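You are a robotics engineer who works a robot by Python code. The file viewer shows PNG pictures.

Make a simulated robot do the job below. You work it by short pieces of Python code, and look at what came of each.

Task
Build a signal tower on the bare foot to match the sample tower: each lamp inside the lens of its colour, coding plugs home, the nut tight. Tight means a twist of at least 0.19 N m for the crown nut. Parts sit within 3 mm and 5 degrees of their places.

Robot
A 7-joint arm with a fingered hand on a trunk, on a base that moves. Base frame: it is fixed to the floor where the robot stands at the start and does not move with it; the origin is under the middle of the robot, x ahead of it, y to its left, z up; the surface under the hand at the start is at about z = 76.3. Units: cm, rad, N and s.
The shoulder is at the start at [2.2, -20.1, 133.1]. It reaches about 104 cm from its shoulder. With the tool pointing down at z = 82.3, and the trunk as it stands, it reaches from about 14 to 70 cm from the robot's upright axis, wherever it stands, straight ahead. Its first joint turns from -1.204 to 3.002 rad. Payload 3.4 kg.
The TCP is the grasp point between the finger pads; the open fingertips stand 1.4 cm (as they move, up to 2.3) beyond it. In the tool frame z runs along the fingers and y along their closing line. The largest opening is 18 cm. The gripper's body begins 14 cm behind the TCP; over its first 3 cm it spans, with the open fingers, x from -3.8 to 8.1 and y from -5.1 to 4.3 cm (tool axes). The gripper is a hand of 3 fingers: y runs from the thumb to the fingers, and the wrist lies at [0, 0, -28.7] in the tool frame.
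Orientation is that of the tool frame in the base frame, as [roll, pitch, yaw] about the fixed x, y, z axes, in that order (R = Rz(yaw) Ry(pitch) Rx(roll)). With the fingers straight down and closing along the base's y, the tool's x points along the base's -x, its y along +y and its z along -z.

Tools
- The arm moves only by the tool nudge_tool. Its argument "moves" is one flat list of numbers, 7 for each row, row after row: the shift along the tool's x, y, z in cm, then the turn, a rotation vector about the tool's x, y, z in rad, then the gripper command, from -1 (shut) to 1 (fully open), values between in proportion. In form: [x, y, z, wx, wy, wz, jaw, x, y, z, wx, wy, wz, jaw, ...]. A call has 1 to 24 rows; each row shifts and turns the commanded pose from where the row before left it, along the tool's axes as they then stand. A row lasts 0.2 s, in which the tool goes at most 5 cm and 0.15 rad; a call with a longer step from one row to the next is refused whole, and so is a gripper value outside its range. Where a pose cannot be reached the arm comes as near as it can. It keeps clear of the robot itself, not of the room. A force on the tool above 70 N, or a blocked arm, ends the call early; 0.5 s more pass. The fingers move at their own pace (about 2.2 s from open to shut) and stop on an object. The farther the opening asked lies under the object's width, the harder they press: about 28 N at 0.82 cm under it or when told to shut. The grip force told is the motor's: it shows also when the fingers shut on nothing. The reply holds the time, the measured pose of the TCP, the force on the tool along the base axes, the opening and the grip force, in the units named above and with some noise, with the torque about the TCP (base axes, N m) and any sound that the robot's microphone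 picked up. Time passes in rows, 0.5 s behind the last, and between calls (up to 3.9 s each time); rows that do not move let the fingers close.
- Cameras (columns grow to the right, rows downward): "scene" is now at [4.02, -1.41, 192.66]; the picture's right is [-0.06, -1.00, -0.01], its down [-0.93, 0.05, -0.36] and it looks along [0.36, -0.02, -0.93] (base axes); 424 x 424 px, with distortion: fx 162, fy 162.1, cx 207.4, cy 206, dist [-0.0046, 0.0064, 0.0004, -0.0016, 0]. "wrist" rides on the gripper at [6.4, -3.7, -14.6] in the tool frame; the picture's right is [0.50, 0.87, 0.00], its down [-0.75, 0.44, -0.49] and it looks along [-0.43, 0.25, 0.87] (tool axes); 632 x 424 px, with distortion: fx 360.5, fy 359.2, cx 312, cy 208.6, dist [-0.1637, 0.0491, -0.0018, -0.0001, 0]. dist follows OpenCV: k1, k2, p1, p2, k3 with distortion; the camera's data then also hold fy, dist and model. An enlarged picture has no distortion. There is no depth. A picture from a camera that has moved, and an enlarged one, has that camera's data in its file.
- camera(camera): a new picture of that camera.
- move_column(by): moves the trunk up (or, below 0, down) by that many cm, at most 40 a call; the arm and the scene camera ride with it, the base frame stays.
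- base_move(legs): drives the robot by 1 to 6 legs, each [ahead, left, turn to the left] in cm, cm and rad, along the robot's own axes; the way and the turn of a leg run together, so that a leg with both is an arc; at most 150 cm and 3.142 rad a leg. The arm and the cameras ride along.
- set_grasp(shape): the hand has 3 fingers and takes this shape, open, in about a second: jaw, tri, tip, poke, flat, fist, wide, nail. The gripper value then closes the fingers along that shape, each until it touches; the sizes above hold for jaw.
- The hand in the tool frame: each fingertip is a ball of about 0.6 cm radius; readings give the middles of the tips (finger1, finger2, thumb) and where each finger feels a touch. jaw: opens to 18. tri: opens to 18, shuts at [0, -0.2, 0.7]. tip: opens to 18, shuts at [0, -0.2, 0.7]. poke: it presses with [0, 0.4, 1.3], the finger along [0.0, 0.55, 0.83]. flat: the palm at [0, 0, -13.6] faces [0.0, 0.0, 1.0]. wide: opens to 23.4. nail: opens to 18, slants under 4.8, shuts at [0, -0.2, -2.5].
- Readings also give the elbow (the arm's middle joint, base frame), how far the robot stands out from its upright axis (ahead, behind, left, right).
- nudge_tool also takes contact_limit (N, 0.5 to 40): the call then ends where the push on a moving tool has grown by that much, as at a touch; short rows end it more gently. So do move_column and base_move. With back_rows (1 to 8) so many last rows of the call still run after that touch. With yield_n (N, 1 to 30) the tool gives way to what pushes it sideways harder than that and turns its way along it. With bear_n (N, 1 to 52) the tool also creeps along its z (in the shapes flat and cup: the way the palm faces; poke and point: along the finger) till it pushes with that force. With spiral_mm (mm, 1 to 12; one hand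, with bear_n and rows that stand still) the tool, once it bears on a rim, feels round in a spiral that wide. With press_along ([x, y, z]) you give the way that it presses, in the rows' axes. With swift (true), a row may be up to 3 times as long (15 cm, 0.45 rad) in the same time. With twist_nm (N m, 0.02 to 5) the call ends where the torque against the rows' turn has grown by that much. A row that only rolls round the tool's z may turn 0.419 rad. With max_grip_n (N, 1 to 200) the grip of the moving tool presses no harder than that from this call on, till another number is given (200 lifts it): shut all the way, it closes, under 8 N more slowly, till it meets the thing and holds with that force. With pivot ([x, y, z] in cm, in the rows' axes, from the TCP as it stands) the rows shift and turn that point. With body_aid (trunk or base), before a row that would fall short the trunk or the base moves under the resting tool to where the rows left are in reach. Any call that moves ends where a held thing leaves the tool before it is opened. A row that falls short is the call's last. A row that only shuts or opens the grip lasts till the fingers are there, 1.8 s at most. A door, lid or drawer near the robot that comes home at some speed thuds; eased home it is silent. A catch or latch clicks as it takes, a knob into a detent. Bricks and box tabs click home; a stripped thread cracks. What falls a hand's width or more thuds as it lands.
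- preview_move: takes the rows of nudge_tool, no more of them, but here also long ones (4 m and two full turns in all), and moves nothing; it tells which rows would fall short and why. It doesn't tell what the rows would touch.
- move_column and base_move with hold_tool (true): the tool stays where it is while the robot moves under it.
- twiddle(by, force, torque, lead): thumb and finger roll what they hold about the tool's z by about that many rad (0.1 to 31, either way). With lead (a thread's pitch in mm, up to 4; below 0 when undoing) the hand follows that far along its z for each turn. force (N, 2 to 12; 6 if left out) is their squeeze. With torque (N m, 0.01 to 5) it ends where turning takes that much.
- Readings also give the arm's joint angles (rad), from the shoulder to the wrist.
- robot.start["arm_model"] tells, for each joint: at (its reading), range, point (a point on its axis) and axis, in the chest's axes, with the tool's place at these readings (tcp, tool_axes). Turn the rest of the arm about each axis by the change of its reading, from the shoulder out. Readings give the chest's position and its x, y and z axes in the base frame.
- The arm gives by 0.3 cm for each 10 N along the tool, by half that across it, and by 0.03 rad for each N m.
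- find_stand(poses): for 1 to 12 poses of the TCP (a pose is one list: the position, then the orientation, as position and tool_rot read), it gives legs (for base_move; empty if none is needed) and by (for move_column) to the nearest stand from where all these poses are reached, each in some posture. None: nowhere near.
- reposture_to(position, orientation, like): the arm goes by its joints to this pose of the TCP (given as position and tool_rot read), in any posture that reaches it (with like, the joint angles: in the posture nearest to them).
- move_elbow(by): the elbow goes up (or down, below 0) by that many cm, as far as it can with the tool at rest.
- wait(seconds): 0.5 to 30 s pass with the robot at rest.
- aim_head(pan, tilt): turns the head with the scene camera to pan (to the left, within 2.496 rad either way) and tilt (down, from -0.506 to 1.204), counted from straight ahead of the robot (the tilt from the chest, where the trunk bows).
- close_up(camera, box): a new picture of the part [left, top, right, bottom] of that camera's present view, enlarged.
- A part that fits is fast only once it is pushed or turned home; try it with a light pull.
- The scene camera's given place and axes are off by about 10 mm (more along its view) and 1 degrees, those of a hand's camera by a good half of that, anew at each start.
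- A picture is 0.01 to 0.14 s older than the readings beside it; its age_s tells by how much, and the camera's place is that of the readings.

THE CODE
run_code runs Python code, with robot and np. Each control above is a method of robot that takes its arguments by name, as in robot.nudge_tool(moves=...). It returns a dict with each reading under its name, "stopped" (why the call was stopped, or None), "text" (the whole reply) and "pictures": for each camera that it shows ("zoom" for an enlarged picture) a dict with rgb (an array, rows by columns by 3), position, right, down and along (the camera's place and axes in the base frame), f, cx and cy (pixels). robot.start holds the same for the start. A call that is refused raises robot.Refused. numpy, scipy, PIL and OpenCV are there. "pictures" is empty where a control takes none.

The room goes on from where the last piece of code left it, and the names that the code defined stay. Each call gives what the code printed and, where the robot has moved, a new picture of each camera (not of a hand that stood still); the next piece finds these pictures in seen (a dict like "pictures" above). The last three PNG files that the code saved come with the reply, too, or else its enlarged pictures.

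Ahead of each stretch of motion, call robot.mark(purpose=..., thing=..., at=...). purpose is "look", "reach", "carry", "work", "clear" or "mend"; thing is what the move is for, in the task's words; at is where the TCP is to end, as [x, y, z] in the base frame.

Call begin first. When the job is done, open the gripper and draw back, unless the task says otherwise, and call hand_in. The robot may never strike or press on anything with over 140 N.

Request:
begin()

```text
The code runs in /workdir/runs/start0.
clock: 0.0
position: [37.07, -33.96, 116.58]
tool_rot: [3.14, -0.001, 3.14]
contact_force: [-0.7, -0.3, -0.3]
torque: [0.01, 0.03, 0.01]
grip_width: 17.99
grip_force: 0.1
shape: jaw
fingertips: [[8.29, 4.82, 0.76], [-8.29, 4.78, 0.7], [-0.03, -9.72, 0.62]]
joint angles: [-0.22, 1.969, 0.335, 2.04, -1.189, 1.477, 2.135]
elbow: [8.77, -55.31, 147.79]
trunk travel left (down, up): [-43.7, 10.6]
robot x, y, heading: [-0.17, 0.02, 0.0]
stands out: [46.2, 25.9, 24.0, 64.4]
chest position: [0.31, -0.65, 133.11]
chest axes: [[1.0, 0.0, -0.0082], [0.0, 1.0, 0.0055], [0.0082, -0.0055, 1.0]]
head pan, tilt: [-0.056, 1.201]
at 0 s; pictures: scene, wrist
```

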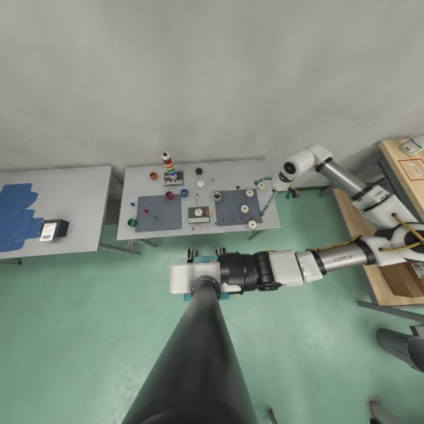

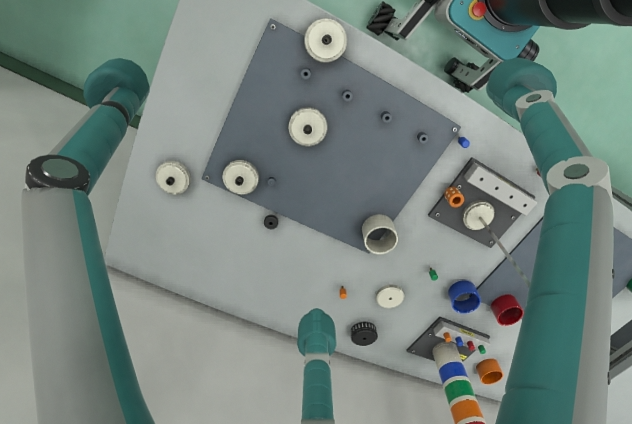

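```python
print(robot.start.keys())
for k,v in robot.start.items():
    if k not in('pictures',): print(k, v)
for k,p in robot.start['pictures'].items():
    print(k,{a:b for a,b in p.items() if a!='rgb'})
r=robot.close_up(camera="scene", box=[110,140,290,250])
print(r['text'])
print({a:b for a,b in r['pictures']['zoom'].items() if a!='rgb'}, r['pictures']['zoom']['rgb'].shape)
```

```text
dict_keys(['stopped', 'text', 'clock', 'position', 'tool_rot', 'contact_force', 'torque', 'grip_width', 'grip_force', 'shape', 'fingertips', 'joint angles', 'elbow', 'trunk travel left (down, up)', 'robot x, y, heading', 'stands out', 'chest position', 'chest axes', 'head pan, tilt', 'pictures', 'arm_model'])
stopped None
text clock: 0.0
position: [37.07, -33.96, 116.58]
tool_rot: [3.14, -0.001, 3.14]
contact_force: [-0.7, -0.3, -0.3]
torque: [0.01, 0.03, 0.01]
grip_width: 17.99
grip_force: 0.1
shape: jaw
fingertips: [[8.29, 4.82, 0.76], [-8.29, 4.78, 0.7], [-0.03, -9.72, 0.62]]
joint angles: [-0.22, 1.969, 0.335, 2.04, -1.189, 1.477, 2.135]
elbow: [8.77, -55.31, 147.79]
trunk travel left (down, up): [-43.7, 10.6]
robot x, y, heading: [-0.17, 0.02, 0.0]
stands out: [46.2, 25.9, 24.0, 64.4]
chest position: [0.31, -0.65, 133.11]
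chest axes: [[1.0, 0.0, -0.0082], [0.0, 1.0, 0.0055], [0.0082, -0.0055, 1.0]]
head pan, tilt: [-0.056, 1.201]
clock 0.0
position [37.07, -33.96, 116.58]
tool_rot [3.14, -0.001, 3.14]
contact_force [-0.7, -0.3, -0.3]
torque [0.01, 0.03, 0.01]
grip_width 17.99
grip_force 0.1
shape jaw
fingertips [[8.29, 4.82, 0.76], [-8.29, 4.78, 0.7], [-0.03, -9.72, 0.62]]
joint angles [-0.22, 1.969, 0.335, 2.04, -1.189, 1.477, 2.135]
elbow [8.77, -55.31, 147.79]
trunk travel left (down, up) [-43.7, 10.6]
robot x, y, heading [-0.17, 0.02, 0.0]
stands out [46.2, 25.9, 24.0, 64.4]
chest position [0.31, -0.65, 133.11]
chest axes [[1.0, 0.0, -0.0082], [0.0, 1.0, 0.0055], [0.0082, -0.0055, 1.0]]
head pan, tilt [-0.056, 1.201]
arm_model {'at': [-0.21939, 1.96891, 0.3358, 2.04012, -1.18857, 1.47672, 2.13506], 'range': [[-1.15192, 2.96706], [-0.40143, 2.56563], [-2.56563, 2.56563], [0.03491, 2.51327], [-2.86234, 2.86234], [-2.00713, 2.00713], [-3.00197, 3.00197]], 'point': [[1.78, -11.87, 0.12], [1.78, -19.36, 0.17], [2.75, -29.98, 4.59], [8.17, -54.34, 15.22], [19.43, -50.76, 15.41], [36.25, -32.34, 13.11], [36.3, -32.39, 7.61]], 'axis': [[0.0, -1.0, 0.0055], [-0.9764, 0.0012, 0.2161], [0.0837, -0.9197, 0.3835], [-0.1336, 0.3711, 0.919], [0.8429, 0.5303, -0.0916], [-0.5335, 0.8457, -0.0131], [0.009, -0.0098, -0.9999]], 'slides': [False, False, False, False, False, False, False], 'tcp': [36.51, -32.62, -15.61], 'tool_axes': [[-1.0, 0.0015, -0.0091], [0.0016, 1.0, -0.0098], [0.009, -0.0098, -0.9999]]}
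scene {'position': array([  4.02,  -1.41, 192.66]), 'right': array([-0.0563, -0.9984, -0.0054]), 'down': array([-0.9311,  0.0545, -0.3605]), 'along': array([ 0.3603, -0.0152, -0.9327]), 'f': 162.0, 'cx': 207.4, 'cy': 206.0, 'fy': 162.1, 'dist': array([-0.0046,  0.0064,  0.0004, -0.0016,  0.    ]), 'model': 'radial', 'age_s': 0.022}
wrist {'position': array([ 30.53, -37.79, 131.16]), 'right': array([-0.4985,  0.8669,  0.0019]), 'down': array([0.755 , 0.4332, 0.4921]), 'along': array([ 0.4258,  0.2468, -0.8706]), 'f': 360.5, 'cx': 312.0, 'cy': 208.6, 'fy': 359.2, 'dist': array([-1.637e-01,  4.910e-02, -1.800e-03, -1.000e-04,  0.000e+00]), 'model': 'radial', 'age_s': 0.022}
2.35 times; it has an f, cx and cy of its own
{'position': array([  4.02,  -1.41, 192.66]), 'right': array([-0.0563, -0.9984, -0.0054]), 'down': array([-0.9311,  0.0545, -0.3605]), 'along': array([ 0.3603, -0.0152, -0.9327]), 'f': 381.4, 'cx': 228.6, 'cy': 237.9, 'age_s': 0.022} (424, 424, 3)
at 0 s; pictures: 002_zoom.png
```

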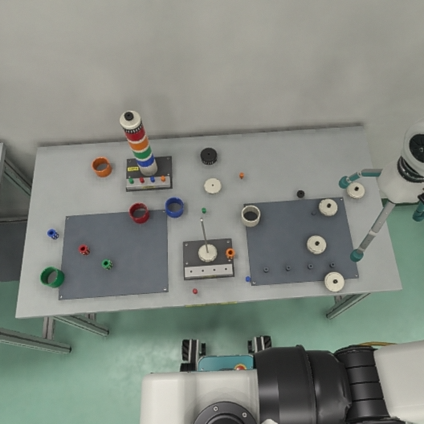

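```python
from PIL import Image
import cv2
Z={}
def zoom(cam,box,name=None,scale=2):
    r=robot.close_up(camera=cam, box=box)
    p=r['pictures']['zoom']
    if name:
        Z[name]=p
        im=Image.fromarray(p['rgb'])
        im=im.resize((int(im.width*scale),int(im.height*scale)),Image.LANCZOS)
        im.save(name+'.png')
    print(name, r['text'].replace('\n',' | '), p['rgb'].shape, p['f'],p['cx'],p['cy'])
    return p
zoom('scene',[150,145,220,215],'s1')
zoom('scene',[115,175,185,245],'s2')
zoom('scene',[170,175,240,245],'s3')
```

```text
s1 6.05 times; it has an f, cx and cy of its own (424, 424, 3) 980.1 347.2 369.3
s2 6.06 times; it has an f, cx and cy of its own (424, 424, 3) 981.2 559.1 187.8
s3 6.06 times; it has an f, cx and cy of its own (424, 424, 3) 981.2 226.0 187.8
at 0 s; pictures: s1.png, s2.png, s3.png
```

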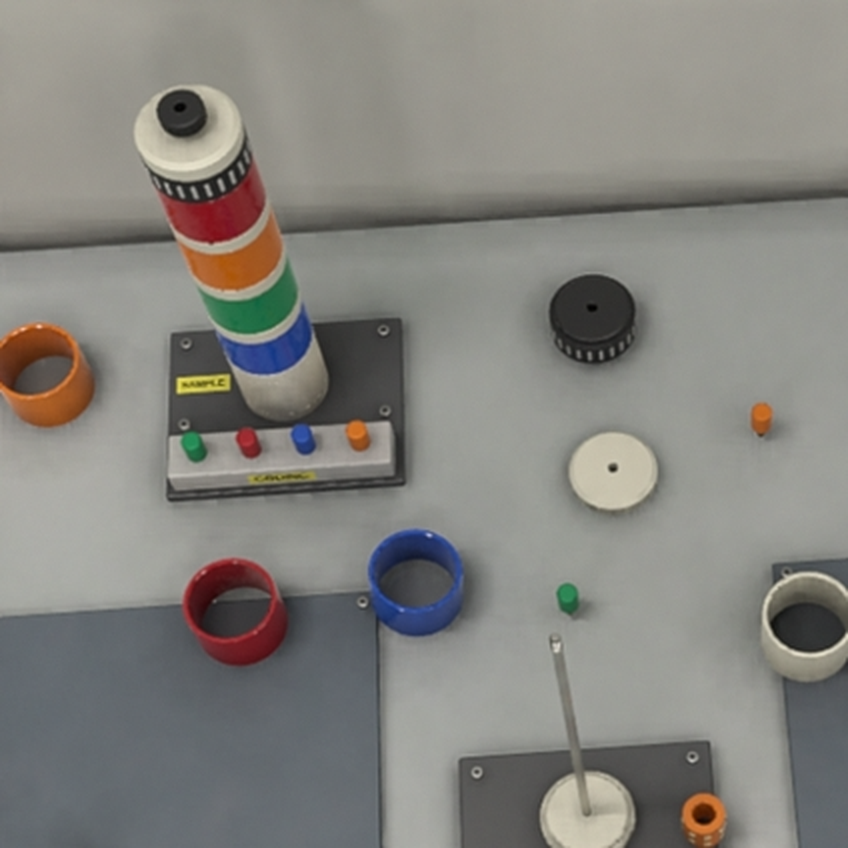

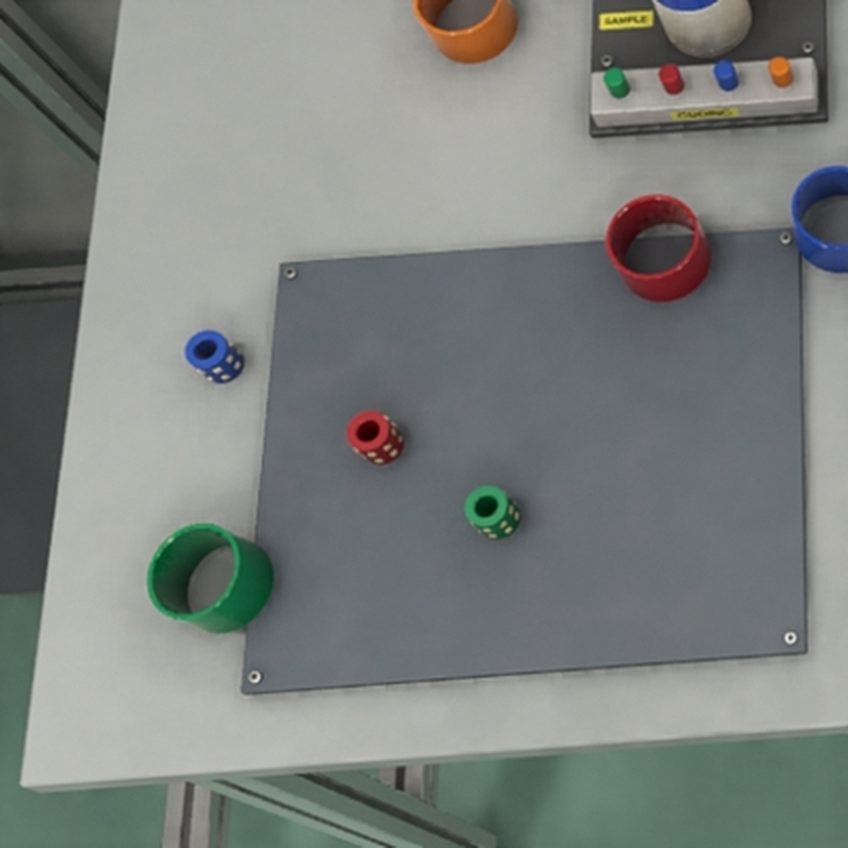

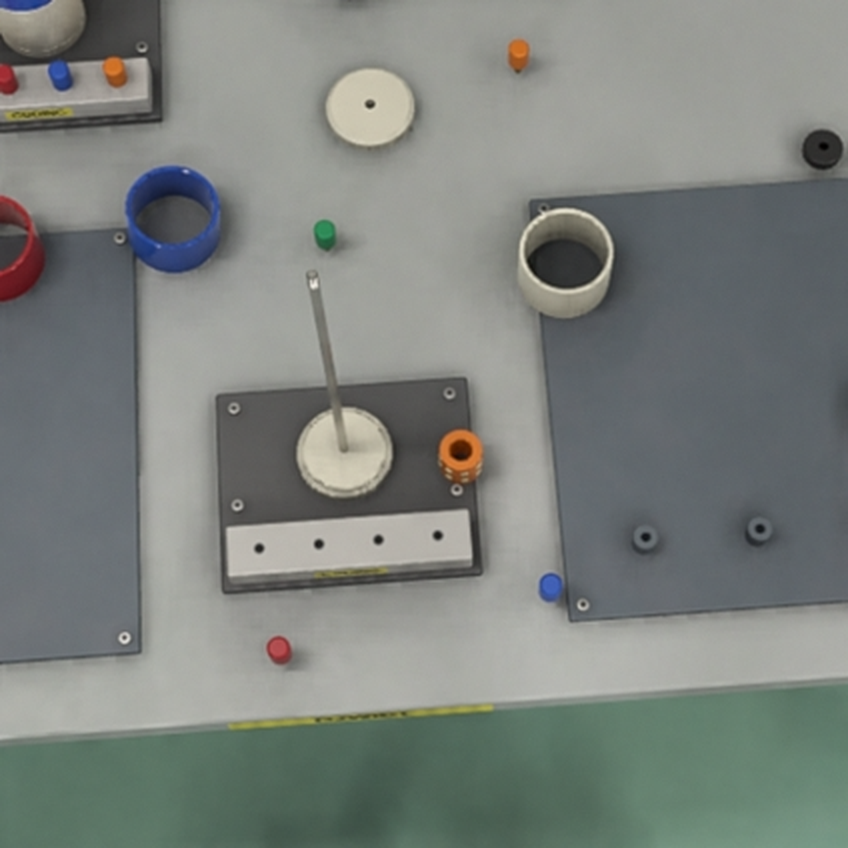

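```python
zoom('wrist',[390,300,550,424],'w1',1.5)
zoom('wrist',[410,130,570,260],'w2',1.5)
zoom('wrist',[310,200,500,360],'w3',1.5)
```

```text
w1 2.76 times; it has an f, cx and cy of its own (421, 632, 3) 996.4 -167.4 -259.0
w2 2.95 times; it has an f, cx and cy of its own (421, 632, 3) 1063.7 -247.6 253.4
w3 2.43 times; it has an f, cx and cy of its own (421, 632, 3) 876.4 71.4 21.3
at 0 s; pictures: w1.png, w2.png, w3.png
```

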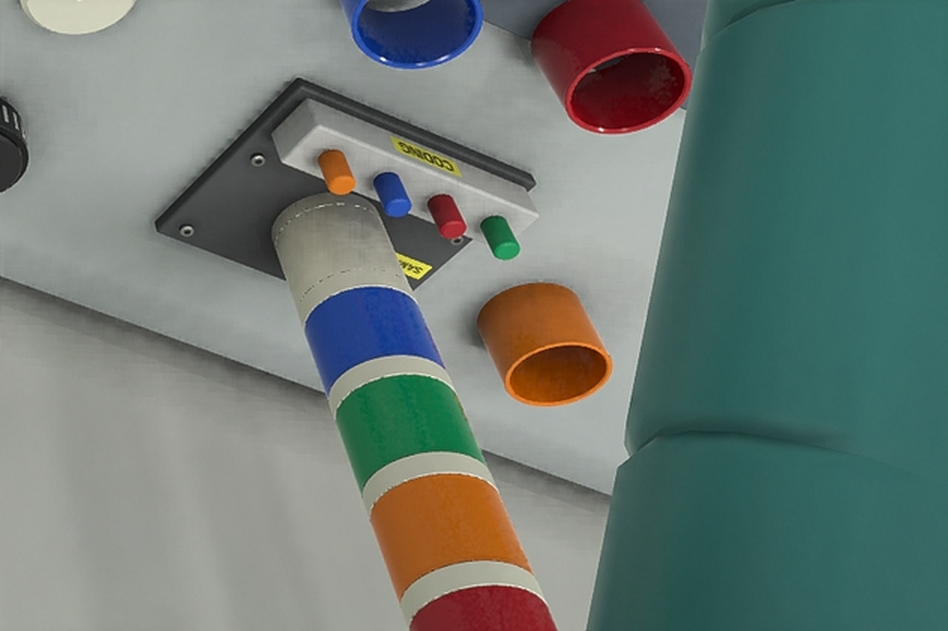

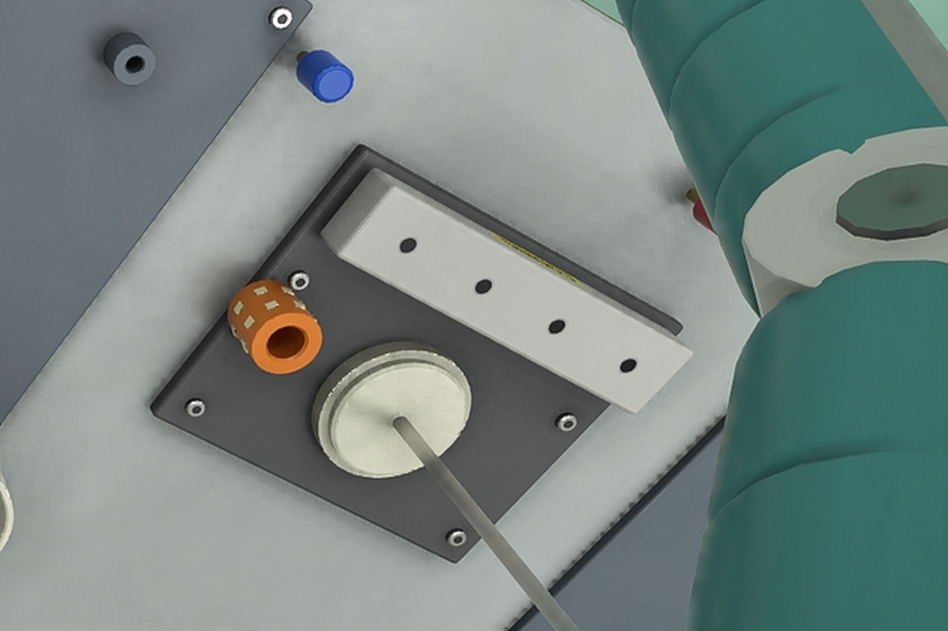

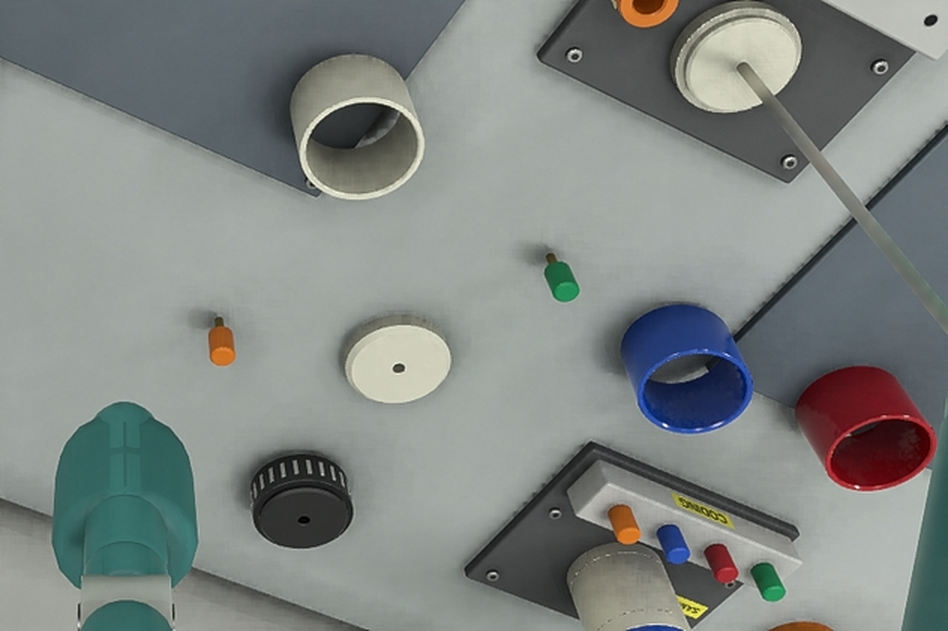

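```python
zoom('wrist',[140,100,340,240],'w4',1.5)
zoom('wrist',[270,10,480,160],'w5',1.5)
zoom('scene',[205,175,275,245],'s4')
```

```text
w4 2.86 times; it has an f, cx and cy of its own (421, 632, 3) 1030.3 534.1 327.2
w5 2.52 times; it has an f, cx and cy of its own (421, 632, 3) 907.8 141.5 544.5
s4 6.04 times; it has an f, cx and cy of its own (424, 424, 3) 979.0 14.3 187.8
at 0 s; pictures: w4.png, w5.png, s4.png
```

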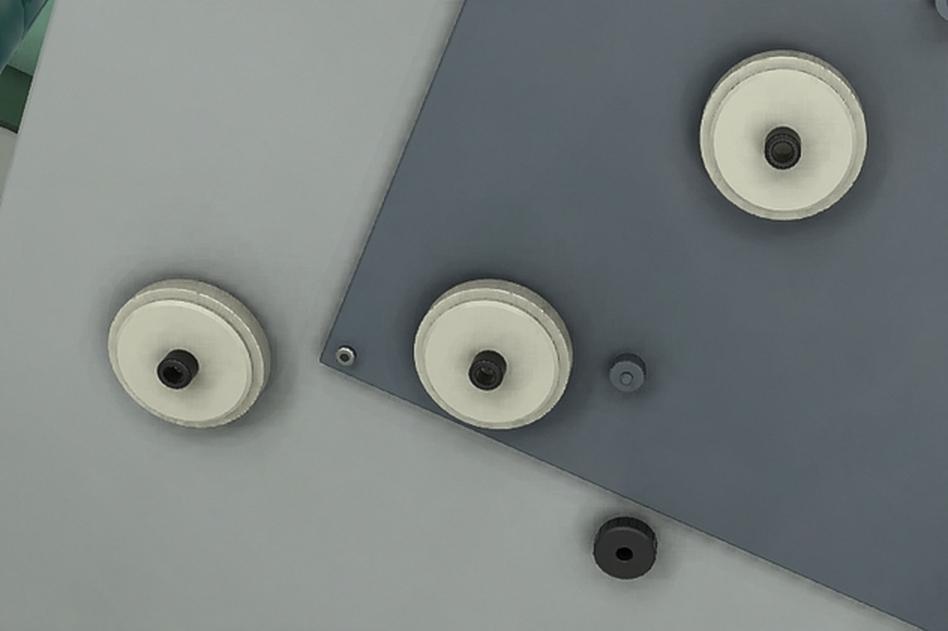

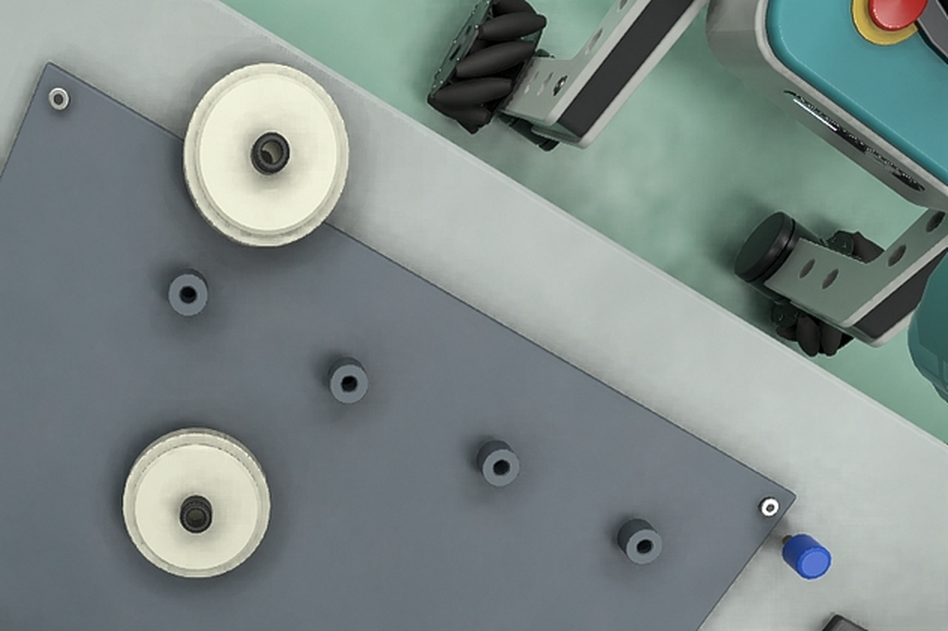

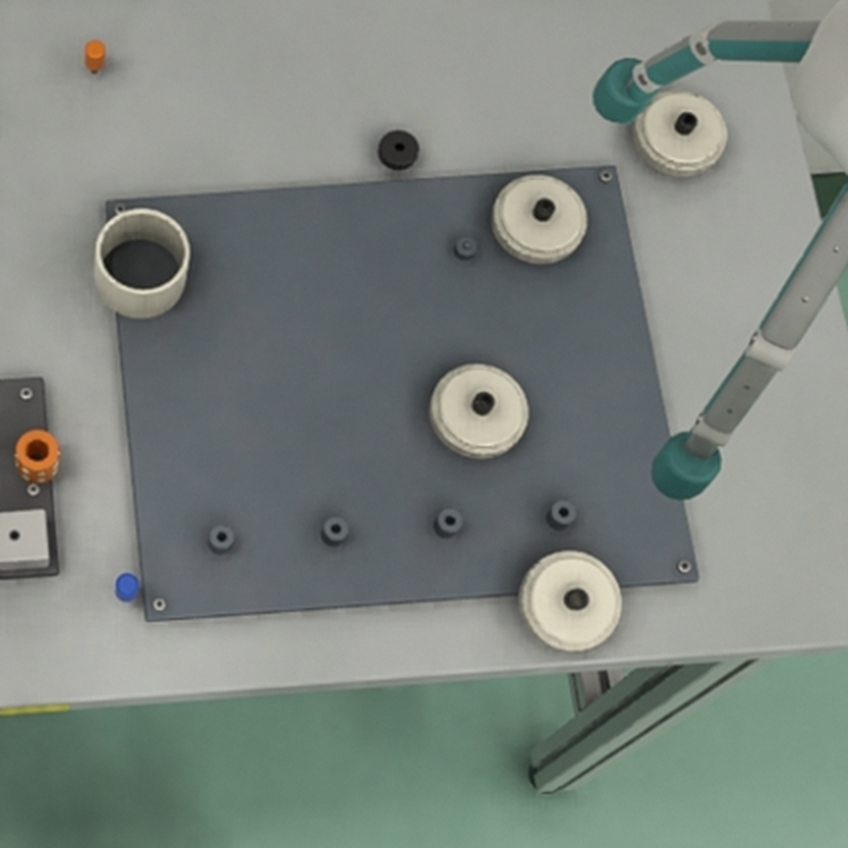

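```python
np.set_printoptions(precision=2,suppress=True,linewidth=160)
def ray(p,u,v):
    f=p['f']; fy=p.get('fy',f)
    x=(u-p['cx'])/f; y=(v-p['cy'])/fy
    if 'dist' in p:
        K=np.array([[f,0,p['cx']],[0,fy,p['cy']],[0,0,1]])
        q=cv2.undistortPointsIter(np.array([[[u,v]]],float),K,np.array(p['dist'],float),None,None,(3,50,1e-9))[0,0]
        x,y=q
    d=p['right']*x+p['down']*y+p['along']
    return np.array(p['position'],float),d/np.linalg.norm(d)
def onz(p,u,v,z):
    o,d=ray(p,u,v); return o+d*(z-o[2])/d[2]
def tri(rays):
    A=np.zeros((3,3));b=np.zeros(3)
    for o,d in rays:
        M=np.eye(3)-np.outer(d,d);A+=M;b+=M@o
    X=np.linalg.solve(A,b)
    return X,[np.linalg.norm(np.cross(X-o,d)) for o,d in rays]
def R_(n,u,v,s): return ray(Z[n],(u+.5)/s-.5,(v+.5)/s-.5)
pairs={
'holeL':(('s3',259,548,2),('w2',628,365,1.5)),
'hole2':(('s3',319,544,2),('w2',557,326,1.5)),
'hole3':(('s3',378,540,2),('w2',483,286,1.5)),
'holeR':(('s3',437,535,2),('w2',408,245,1.5)),
'rodbase':(('s3',343,449,2),('w2',400,423,1.5)),
'screwFL':(('s3',234,408,2),('w2',456,538,1.5)),
'screwFR':(('s3',449,393,2),('w2',195,407,1.5)),
'lampO':(('s3',460,450,2),('w2',287,343,1.5)),
'plugB':(('s3',550,586,2),('w2',333,84,1.5)),
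'plugG':(('s3',324,229,2),('w3',565,291,1.5)),
'plugO':(('s3',519,48,2),('w3',222,356,1.5)),
'cap':(('s3',370,104,2),('w3',399,368,1.5)),
'buzz':(('s1',592,308,2),('w3',304,520,1.5)),
'tube':(('s3',566,251,2),('w3',362,148,1.5)),
'lensB':(('s3',173,208,2),('w3',695,391,1.5)),
'nut':(('s4',399,147,2),('w4',624,553,1.5)),
'disc1':(('s4',686,121,2),('w4',175,371,1.5)),
'disc2':(('s4',545,208,2),('w4',487,372,1.5)),
'disc3':(('s4',484,402,2),('w4',783,150,1.5)),
'disc4':(('s4',577,599,2),('w5',270,153,1.5)),
'matscrew':(('s4',684,566,2),('w5',59,98,1.5)),
'matscrew2':(('s4',159,604,2),('w5',769,507,1.5)),
'matscrew3':(('s4',606,175,2),('w4',345,355,1.5)),
}
for k,(a,b) in pairs.items():
    X,e=tri([R_(*a),R_(*b)]); print(k,X,np.array(e))
o,d=R_('s3',312,275,2)
for z in range(95,115,2): print(z,o+d*(z-o[2])/d[2])
o,d=R_('s3',343,449,2)
print(o+d*(78.5-o[2])/d[2])
zoom('wrist',[260,290,380,424],'f1',1.5)
zoom('wrist',[0,40,220,260],'f2',1.5)
zoom('scene',[225,135,335,265],'f3',2)
```

```text
holeL [37.12  8.87 79.4 ] [0.3 0.3]
hole2 [37.2   5.28 79.46] [0.25 0.25]
hole3 [37.31  1.75 79.42] [0.2 0.2]
holeR [37.42 -1.79 79.47] [0.18 0.18]
rodbase [43.31  3.67 78.87] [0.26 0.26]
screwFL [46.65 10.4  77.8 ] [0.38 0.38]
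screwFR [46.95 -3.02 77.95] [0.26 0.26]
lampO [42.4  -3.45 80.34] [0.19 0.19]
plugB [34.06 -8.28 79.49] [0. 0.]
plugG [57.57  4.34 79.94] [0.42 0.42]
plugO [69.53 -8.76 80.53] [0.49 0.49]
cap [67.02  1.15 78.58] [0.51 0.51]
buzz [78.12  2.08 80.24] [0.65 0.65]
tube [ 54.45 -10.7   81.8 ] [0.27 0.27]
lensB [59.   13.75 80.98] [0.5 0.5]
nut [ 61.71 -27.91  79.96] [0.26 0.26]
disc1 [ 60.52 -45.11  83.72] [0.28 0.28]
disc2 [ 55.68 -35.83  82.7 ] [0.12 0.12]
disc3 [ 43.91 -30.64  81.25] [0.13 0.13]
disc4 [ 31.93 -34.62  79.77] [0.34 0.34]
matscrew [ 34.06 -41.77  78.19] [0.45 0.45]
matscrew2 [ 33.31 -10.29  77.46] [0.04 0.04]
matscrew3 [ 58.3  -40.41  81.39] [0.18 0.18]
95 [48.09  4.31 95.  ]
97 [47.18  4.19 97.  ]
99 [46.28  4.07 99.  ]
101 [ 45.38   3.95 101.  ]
103 [ 44.48   3.84 103.  ]
105 [ 43.57   3.72 105.  ]
107 [ 42.67   3.6  107.  ]
109 [ 41.77   3.49 109.  ]
111 [ 40.87   3.37 111.  ]
113 [ 39.96   3.25 113.  ]
[43.71  3.72 78.5 ]
f1 2.82 times; it has an f, cx and cy of its own (421, 632, 3) 1016.9 291.4 -233.0
f2 1.67 times; it has an f, cx and cy of its own (421, 632, 3) 603.4 639.9 322.7
f3 3.26 times; it has an f, cx and cy of its own (424, 424, 3) 527.4 -25.3 231.6
at 0 s; pictures: f1.png, f2.png, f3.png
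```

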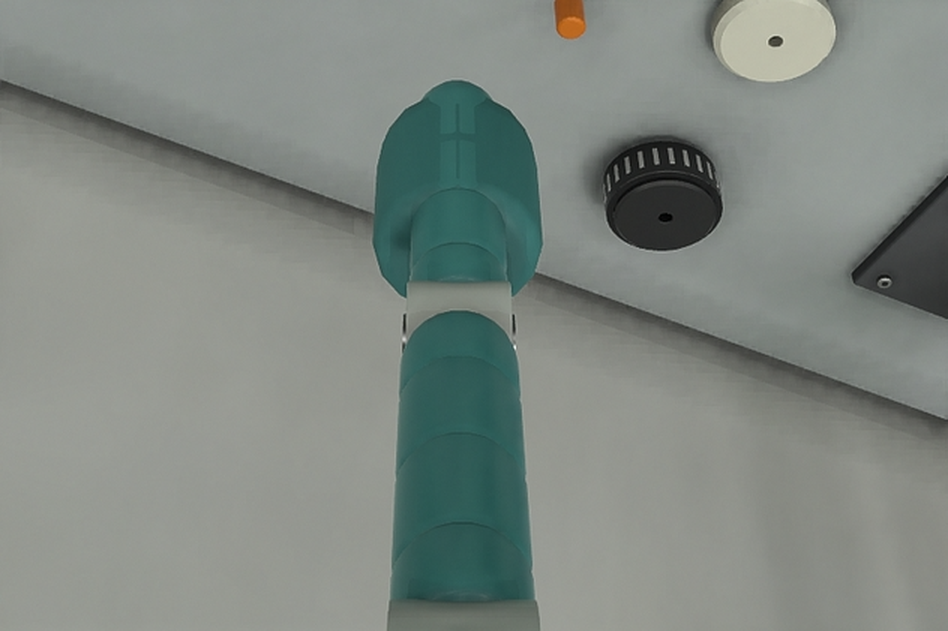

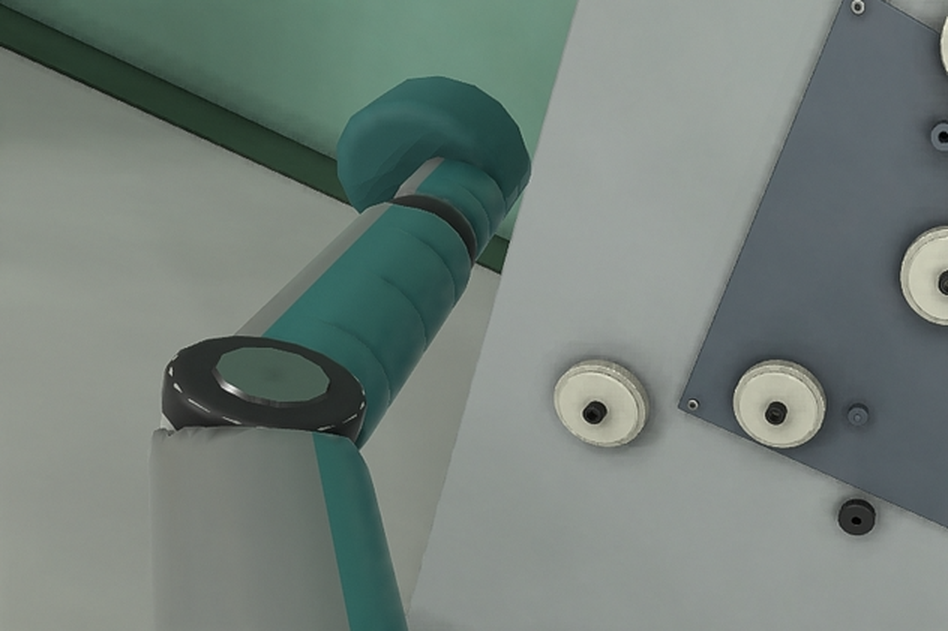

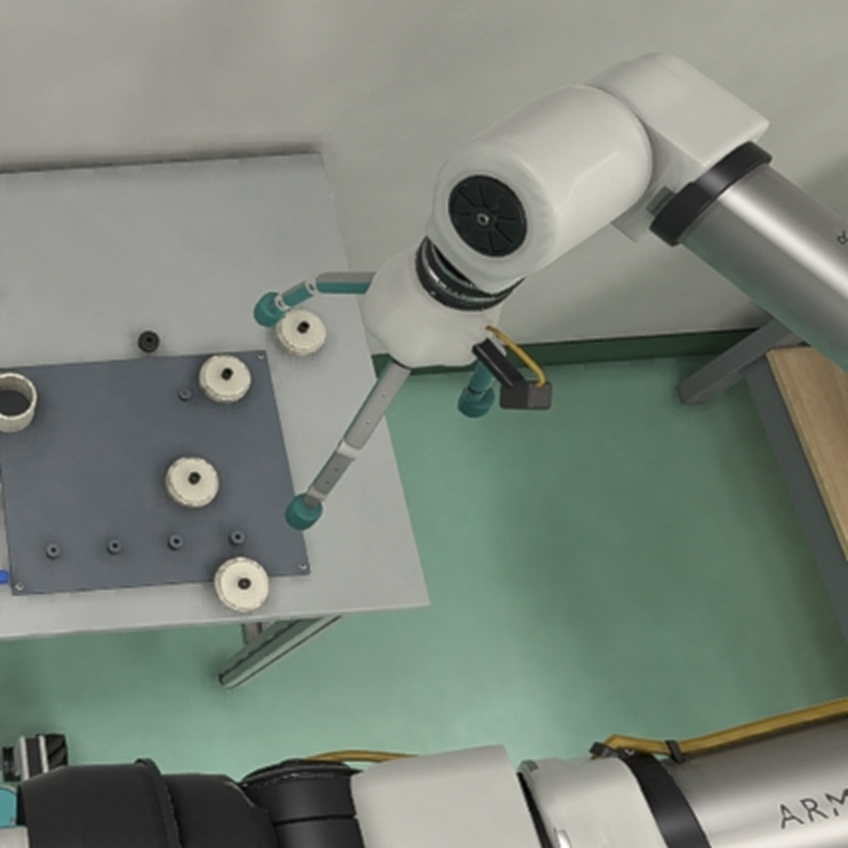

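```python
from scipy.spatial.transform import Rotation as Rot
from scipy.optimize import least_squares
from scipy import ndimage as ndi
for i in range(3):
    r=robot.camera(camera='wrist'); p=r['pictures']['wrist']
    print(r['text'].replace('\n','|'), p['position'],np.round(p['along'],5).tolist(), list(r.keys()))
print([m for m in dir(robot) if not m.startswith('_')])
def sheet(ims,name,cols=3,size=420,labels=None):
    rows=(len(ims)+cols-1)//cols
    h=int(size*ims[0].shape[0]/ims[0].shape[1])
    S=np.zeros((rows*h,cols*size,3),np.uint8)
    for i,im in enumerate(ims):
        t=cv2.resize(im,(size,h),interpolation=cv2.INTER_AREA if im.shape[1]>size else cv2.INTER_CUBIC)
        if labels: cv2.putText(t,str(labels[i]),(4,16),cv2.FONT_HERSHEY_SIMPLEX,0.5,(255,255,0),1)
        S[(i//cols)*h:(i//cols+1)*h,(i%cols)*size:(i%cols+1)*size]=t
    Image.fromarray(S).save(name+'.png')
def zw(u,v,w=100):
    return robot.close_up(camera='wrist',box=[u-w/2,v-w/3,u+w/2,v+w/3])['pictures']['zoom']
ps=[zw(u,v,w) for u,v,w in [(172,178,90),(240,178,90),(364,333,80),(390,297,80),(271,222,60),(479,216,90),(455,198,60),(380,235,90),(343,293,60)]]
sheet([p['rgb'] for p in ps],'a',3,500)
print([p['f'] for p in ps])
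```

```text
taken [ 30.53 -37.79 131.16] [0.4258, 0.2468, -0.8706] ['stopped', 'text', 'taken', 'pictures']
taken [ 30.53 -37.79 131.16] [0.4258, 0.2468, -0.8706] ['stopped', 'text', 'taken', 'pictures']
taken [ 30.53 -37.79 131.16] [0.4258, 0.2468, -0.8706] ['stopped', 'text', 'taken', 'pictures']
['Refused', 'start']
[2324.9, 2463.3, 2579.1, 2639.6, 3754.7, 2260.4, 3501.2, 2465.8, 3624.9]
at 0 s; pictures: a.png
```

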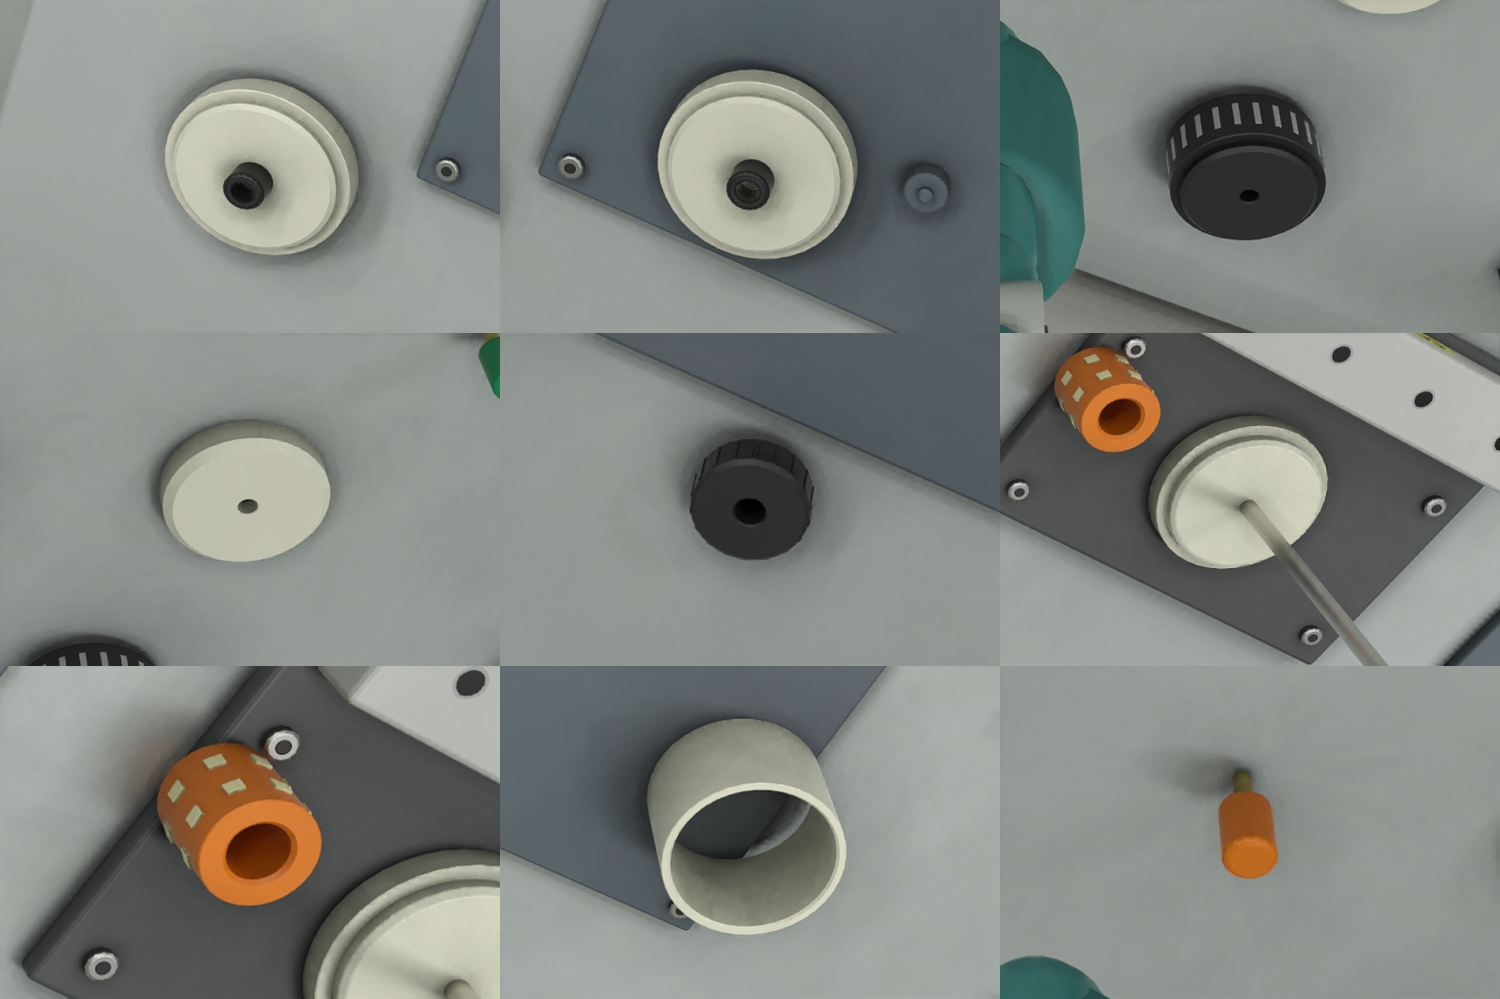

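```python
CAL={'scene':np.zeros(6),'wrist':np.zeros(6)}   # rotvec (cam frame), shift (cam frame)
def rawpose(p):
    R=np.stack([p['right'],p['down'],p['along']],1).astype(float)
    U,_,Vt=np.linalg.svd(R); return np.array(p['position'],float),U@Vt
def camname(p): return p['cam']
def pose(p,cal=None):
    o,R=rawpose(p); c=CAL[p['cam']] if cal is None else cal
    return o+R@c[3:], R@Rot.from_rotvec(c[:3]).as_matrix()
def proj(p,X):
    o,R=pose(p); Y=(np.atleast_2d(X)-o)@R
    x=Y[:,0]/Y[:,2]; y=Y[:,1]/Y[:,2]
    if 'dist' in p:
        k1,k2,p1,p2,k3=p['dist']; r2=x*x+y*y; g=1+k1*r2+k2*r2**2+k3*r2**3
        x,y=x*g+2*p1*x*y+p2*(r2+2*x*x), y*g+p1*(r2+2*y*y)+2*p2*x*y
    uv=np.stack([p['f']*x+p['cx'],p.get('fy',p['f'])*y+p['cy']],1)
    return uv if np.ndim(X)>1 else uv[0]
def nxy(p,u,v):
    f=p['f']; fy=p.get('fy',f)
    if 'dist' in p:
        K=np.array([[f,0,p['cx']],[0,fy,p['cy']],[0,0,1]])
        return cv2.undistortPointsIter(np.array([[[u,v]]],float),K,np.array(p['dist'],float),None,None,(3,50,1e-9))[0,0]
    return np.array([(u-p['cx'])/f,(v-p['cy'])/fy])
def ray(p,u,v):
    o,R=pose(p); d=R@np.append(nxy(p,u,v),1); return o,d/np.linalg.norm(d)
def full(cam):
    p=robot.camera(camera=cam)['pictures'][cam]; p['cam']=cam; FULL[cam]=p; return p
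FULL={}
def shot(cam,X,half,minw=None):
    P=FULL[cam]; o,R=pose(P); Y=(np.array(X,float)-o)@R
    if Y[2]<=1 or np.hypot(Y[0],Y[1])/Y[2]>1.7: return None
    u,v=proj(P,np.array(X,float)); H,W=P['rgb'].shape[:2]
    if not(3<u<W-3 and 3<v<H-3): return None
    h=max(half*P['f']/Y[2], (minw or H/6.2)/2); h=min(h,H/2-1); w=h*W/H
    u=np.clip(u,w,W-w); v=np.clip(v,h,H-h)
    p=robot.close_up(camera=cam,box=[float(u-w),float(v-h),float(u+w),float(v+h)])['pictures']['zoom']; p['cam']=cam
    return p
for n,p in Z.items(): p['cam']='scene' if n[0]=='s' or n=='f3' else 'wrist'
def P_(n,u,v,s,z):
    return onz(Z[n],(u+.5)/s-.5,(v+.5)/s-.5,z)
LM={}
for nm,(n,u,v,z) in dict(RM1=('s4',606,175,76.9),RM2=('s4',684,566,76.9),RM3=('s4',159,604,76.9),
   LM1=('s2',290,272,76.9),LM2=('s2',785,237,76.9),LM3=('s2',790,637,76.9),LM4=('s2',254,677,76.9),
   F1=('s3',234,408,77.3),F2=('s3',449,393,77.3),F3=('s3',237,505,77.3),F4=('s3',456,490,77.3),
   S1=('s1',186,343,77.3),S2=('s1',383,330,77.3),S3=('s1',184,425,77.3),S4=('s1',385,410,77.3),
   H1=('s3',259,548,78.8),H2=('s3',319,544,78.8),H3=('s3',378,540,78.8),H4=('s3',437,535,78.8)).items():
    LM[nm]=P_(n,u,v,2,z); print(nm,LM[nm])
def blob(p,uv,rpx,search):
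    g=p['rgb'].astype(float).mean(2); H,W=g.shape
    S=int(search+3*rpx+2); u0,v0=int(round(uv[0])),int(round(uv[1]))
    a,b=max(u0-S,0),max(v0-S,0); sub=g[b:min(v0+S+1,H),a:min(u0+S+1,W)]
    if min(sub.shape)<6: return None
    # dark centre against a brighter ring
    k=int(2*rpx+2); yy,xx=np.mgrid[-k:k+1,-k:k+1]; rr=np.hypot(xx,yy)
    kin=(rr<=max(0.7*rpx,1))*1.; kin/=kin.sum()
    cin=ndi.convolve(sub,kin,mode='nearest')
    sm=ndi.gaussian_filter(sub,max(0.2*rpx,0.5))
    rings=np.stack([ndi.shift(sm,(1.55*rpx*np.sin(t),1.55*rpx*np.cos(t)),order=1,mode='nearest') for t in np.arange(12)*np.pi/6])
    sc=np.percentile(rings,20,axis=0)-cin
    Y,X=np.mgrid[:sub.shape[0],:sub.shape[1]]
    sc[np.hypot(X+a-uv[0],Y+b-uv[1])>search]=-99
    j,i=np.unravel_index(sc.argmax(),sc.shape); s=sc.max()
    if s<15: return None
    c=np.array([i+a,j+b],float)
    th=np.arange(32)*np.pi/16; rs=np.linspace(0,1.9*rpx,40)
    for it in range(3):
        prof=ndi.map_coordinates(g,[c[1]+np.outer(np.sin(th),rs),c[0]+np.outer(np.cos(th),rs)],order=3,mode='nearest')
        lo=np.median(prof[:,:8]); pts=[]
        for t,pr in zip(th,prof):
            hi=pr.max()
            if hi-lo<15: continue
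            m=(lo+hi)/2; q=np.argmax(pr>m)
            if q==0: continue
            r_=rs[q-1]+(m-pr[q-1])/(pr[q]-pr[q-1])*(rs[1]-rs[0]); pts.append(c+r_*np.array([np.cos(t),np.sin(t)]))
        if len(pts)<24: return None
        e=cv2.fitEllipse(np.array(pts,np.float32)); c=np.array(e[0])
    return c,s,max(e[1])/2
OBS=[]; STN=[0]
def marks(cam,search_cm=1.0,names=None,show=None,store=True):
    full(cam); ims=[];lab=[];out=[]
    for nm in (names or LM):
        X=LM[nm]; p=shot(cam,X,search_cm+1)
        if p is None: continue
        o,R=pose(p); d=((X-o)@R)[2]; s=p['f']/d
        uv=proj(p,X); r=blob(p,uv,(0.25 if nm[0]=='H' else 0.18)*s,search_cm*s)
        im=p['rgb'].copy(); c=uv if r is None else r[0]
        if r is not None:
            out.append(dict(cam=cam,st=STN[0],raw=rawpose(p),xy=nxy(p,*c),lm=nm,f=p['f'],err=(c-uv)/s))
        k=int(0.9*s); t=cv2.getRectSubPix(im,(2*k+1,2*k+1),(float(c[0]),float(c[1]))); t=cv2.resize(t,(120,120),interpolation=cv2.INTER_CUBIC)
        cv2.drawMarker(t,(60,60),(255,0,0) if r is not None else (0,0,255),cv2.MARKER_CROSS,8,1)
        ims.append(t); lab.append(nm+('' if r is None else ' %.2f'%(r[2]/s)))
    if show and ims: sheet(ims,show,10,120,lab)
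    if store: OBS.extend(out)
    return out
o1=marks('scene',0.6,show='a')
o2=marks('wrist',2.2,show='b',store=False)
for o in o2: print(o['lm'],o['err'])
```

```text
RM1 [ 60.7  -42.05  76.9 ]
RM2 [ 34.   -42.47  76.9 ]
RM3 [ 33.48 -10.33  76.9 ]
LM1 [59.08 49.84 76.9 ]
LM2 [59.69 17.84 76.9 ]
LM3 [33.07 17.4  76.9 ]
LM4 [32.48 49.45 76.9 ]
F1 [47.24 10.5  77.3 ]
F2 [47.46 -3.01 77.3 ]
F3 [40.87 10.42 77.3 ]
F4 [41.05 -3.09 77.3 ]
S1 [79.68 29.9  77.3 ]
S2 [79.92 16.4  77.3 ]
S3 [73.24 29.79 77.3 ]
S4 [73.59 16.26 77.3 ]
H1 [37.6   8.98 78.8 ]
H2 [37.64  5.37 78.8 ]
H3 [37.69  1.81 78.8 ]
H4 [37.79 -1.76 78.8 ]
RM1 [1.39 0.63]
RM2 [0.51 1.03]
RM3 [0.41 0.06]
F1 [ 0.82 -0.43]
F2 [ 0.68 -0.17]
F3 [ 0.66 -0.43]
F4 [ 0.48 -0.14]
S2 [ 1.59 -0.54]
S4 [ 1.49 -0.54]
H1 [ 0.73 -0.38]
H2 [ 0.69 -0.28]
H3 [ 0.61 -0.21]
H4 [ 0.58 -0.19]
at 0 s; pictures: a.png, b.png
```

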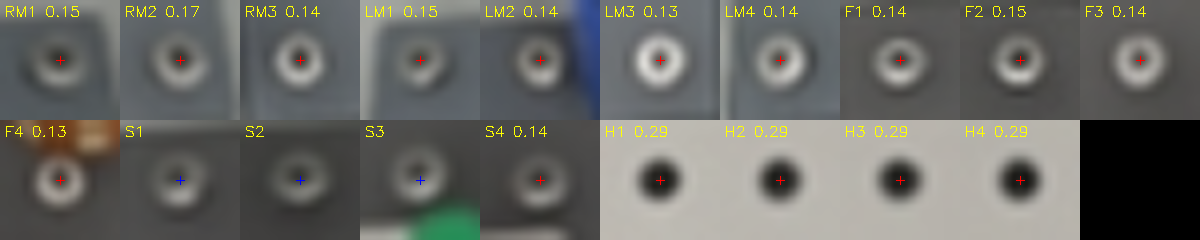

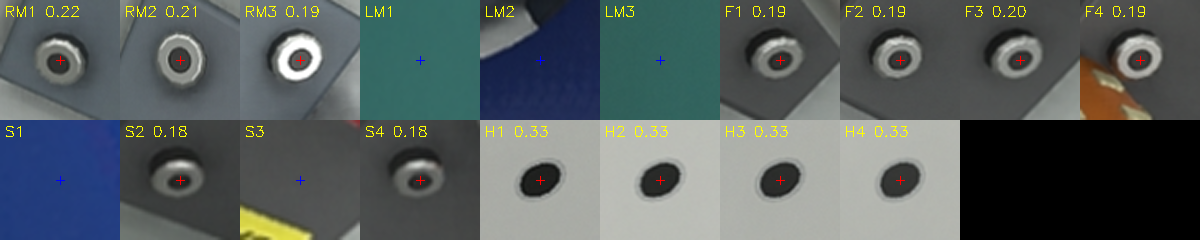

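```python
OBS.extend(o2)
for nm,(n,u,v) in dict(S1=('s1',186,343),S2=('s1',383,330),S3=('s1',184,425)).items():
    p=Z[n]; OBS.append(dict(cam='scene',st=0,raw=rawpose(p),xy=nxy(p,(u+.5)/2-.5,(v+.5)/2-.5),lm=nm,f=p['f']/2))
grp=lambda nm:'M' if nm[1]=='M' else ('H' if nm[0]=='H' else 'P')
ZG={'M':76.9,'P':77.3,'H':78.8}
EXTRA=[]
STC={}
def BA(verbose=True,ztab=(76.9,0.5),sp=0.04,sr=0.0012):
    names=list(LM); sts=sorted({(o['st'],o['cam']) for o in OBS})
    x0=np.concatenate([CAL['scene'],CAL['wrist'],[ZG[g] for g in 'MPH']]+[LM[n][:2] for n in names]+[np.zeros(6*len(sts))])
    li=np.array([names.index(o['lm']) for o in OBS]); si=np.array([sts.index((o['st'],o['cam'])) for o in OBS])
    gi=np.array(['MPH'.index(grp(n)) for n in names]); isw=np.array([o['cam']=='wrist' for o in OBS])
    O=np.array([o['raw'][0] for o in OBS]); RR=np.array([o['raw'][1] for o in OBS]); XY=np.array([o['xy'] for o in OBS]); F=np.array([min(o['f'],1500) for o in OBS])
    n0=15+2*len(names)
    def res(x,parts=False):
        L=np.c_[x[15:n0].reshape(-1,2),x[12:15][gi]]; S=x[n0:].reshape(-1,6)
        c=np.where(isw[:,None],x[6:12],x[0:6])+S[si]
        Y=np.einsum('nij,ni->nj',RR,L[li]-O)-c[:,3:]
        Y=Rot.from_rotvec(c[:,:3]).inv().apply(Y)
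        e=(Y[:,:2]/Y[:,2:]-XY)*F[:,None]
        if parts: return e,S
        pr=[x[0:3]/0.015,x[3:6]/1.0,x[6:9]/0.009,x[9:12]/0.55,[(x[12]-ztab[0])/ztab[1]],(S[:,:3]/sr).ravel(),(S[:,3:]/sp).ravel()]
        ex=[fn(x[0:6],x[6:12]) for fn in EXTRA]
        return np.concatenate([e.ravel()/0.4]+pr+ex)
    s=least_squares(res,x0,loss='soft_l1',f_scale=2.5,x_scale='jac'); x=s.x
    CAL['scene']=x[:6].copy();CAL['wrist']=x[6:12].copy()
    for i,g in enumerate('MPH'): ZG[g]=x[12+i]
    for i,n in enumerate(names): LM[n]=np.array([*x[15+2*i:17+2*i],ZG[grp(n)]])
    e,S=res(x,True); cov=np.linalg.pinv(s.jac.T@s.jac); sd=np.sqrt(np.diag(cov))
    for k,s_ in zip(sts,S): STC[k]=s_
    if verbose:
        print('rms px',np.sqrt((e**2).mean()).round(2),'max',np.abs(e).max().round(2),OBS[np.abs(e).max(1).argmax()]['lm'],OBS[np.abs(e).max(1).argmax()]['st'])
        for k,a in (('scene',0),('wrist',6)): print(k,'rot deg',np.degrees(x[a:a+3]),'shift',x[a+3:a+6],'sd',np.degrees(sd[a:a+3]),sd[a+3:a+6])
        print('z',x[12:15],sd[12:15],'H1',LM['H1'],sd[15+2*names.index('H1'):][:2])
        for k,s_ in list(zip(sts,S))[-6:]: print(k,np.round(s_[:3]*1000,1),np.round(s_[3:],3).tolist())
BA()
for k,v in LM.items(): print(k,v)
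for k,(a,b) in pairs.items():
    X,e=tri([R_(*a),R_(*b)]); print(k,X,np.array(e))
```

```text
rms px 0.09 max 0.35 F2 0
scene rot deg [-0.04 -0.36 -0.87] shift [0.15 0.05 0.67] sd [0.25 0.34 0.43] [0.68 0.62 0.85]
wrist rot deg [-0.02 -0.47  0.1 ] shift [ 0.07  0.2  -0.42] sd [0.19 0.3  0.4 ] [0.5  0.48 0.44]
z [76.68 76.9  78.62] [0.47 0.48 0.47] H1 [37.37  9.39 78.62] [0.65 0.67]
(0, 'scene') [-0.  -0.  -0.1] [0.0, 0.0, 0.001]
(0, 'wrist') [-0.  -0.1  0. ] [0.0, 0.001, -0.002]
RM1 [ 61.22 -41.05  76.68]
RM2 [ 34.73 -41.94  76.68]
RM3 [33.64 -9.92 76.68]
LM1 [58.18 50.48 76.68]
LM2 [59.26 18.57 76.68]
LM3 [32.75 17.7  76.68]
LM4 [31.67 49.61 76.68]
F1 [47.05 11.09 76.9 ]
F2 [47.52 -2.42 76.9 ]
F3 [40.7  10.89 76.9 ]
F4 [41.16 -2.62 76.9 ]
S1 [79.09 30.96 76.9 ]
S2 [79.59 17.51 76.9 ]
S3 [72.67 30.75 76.9 ]
S4 [73.25 17.3  76.9 ]
H1 [37.37  9.39 78.62]
H2 [37.5   5.82 78.62]
H3 [37.62  2.24 78.62]
H4 [37.74 -1.34 78.62]
holeL [37.37  9.38 78.63] [0.03 0.03]
hole2 [37.47  5.78 78.67] [0.02 0.02]
hole3 [37.6   2.24 78.59] [0.01 0.01]
holeR [37.75 -1.32 78.6 ] [0.03 0.03]
rodbase [43.72  4.26 77.88] [0. 0.]
screwFL [47.07 11.08 76.77] [0.03 0.03]
screwFR [47.52 -2.4  76.71] [0.04 0.04]
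lampO [42.85 -2.91 79.31] [0.02 0.02]
plugB [34.38 -7.89 78.65] [0.05 0.05]
plugG [58.31  5.14 78.67] [0.02 0.02]
plugO [70.95 -7.96 78.73] [0.01 0.01]
cap [68.13  2.04 77.  ] [0.02 0.02]
buzz [79.53  3.08 78.62] [0.01 0.01]
tube [ 55.37 -10.06  80.27] [0.02 0.02]
lensB [59.64 14.62 79.86] [0. 0.]
nut [ 63.7  -27.64  77.01] [0.01 0.01]
disc1 [ 64.28 -46.4   78.01] [0.01 0.01]
disc2 [ 57.9  -36.03  78.98] [0.02 0.02]
disc3 [ 44.95 -30.53  78.94] [0.01 0.01]
disc4 [ 32.42 -34.59  78.59] [0. 0.]
matscrew [ 34.69 -41.94  76.61] [0. 0.]
matscrew2 [33.64 -9.93 76.56] [0.02 0.02]
matscrew3 [ 61.25 -41.07  76.57] [0.04 0.04]
at 0 s; pictures: none, as the robot has not moved
```

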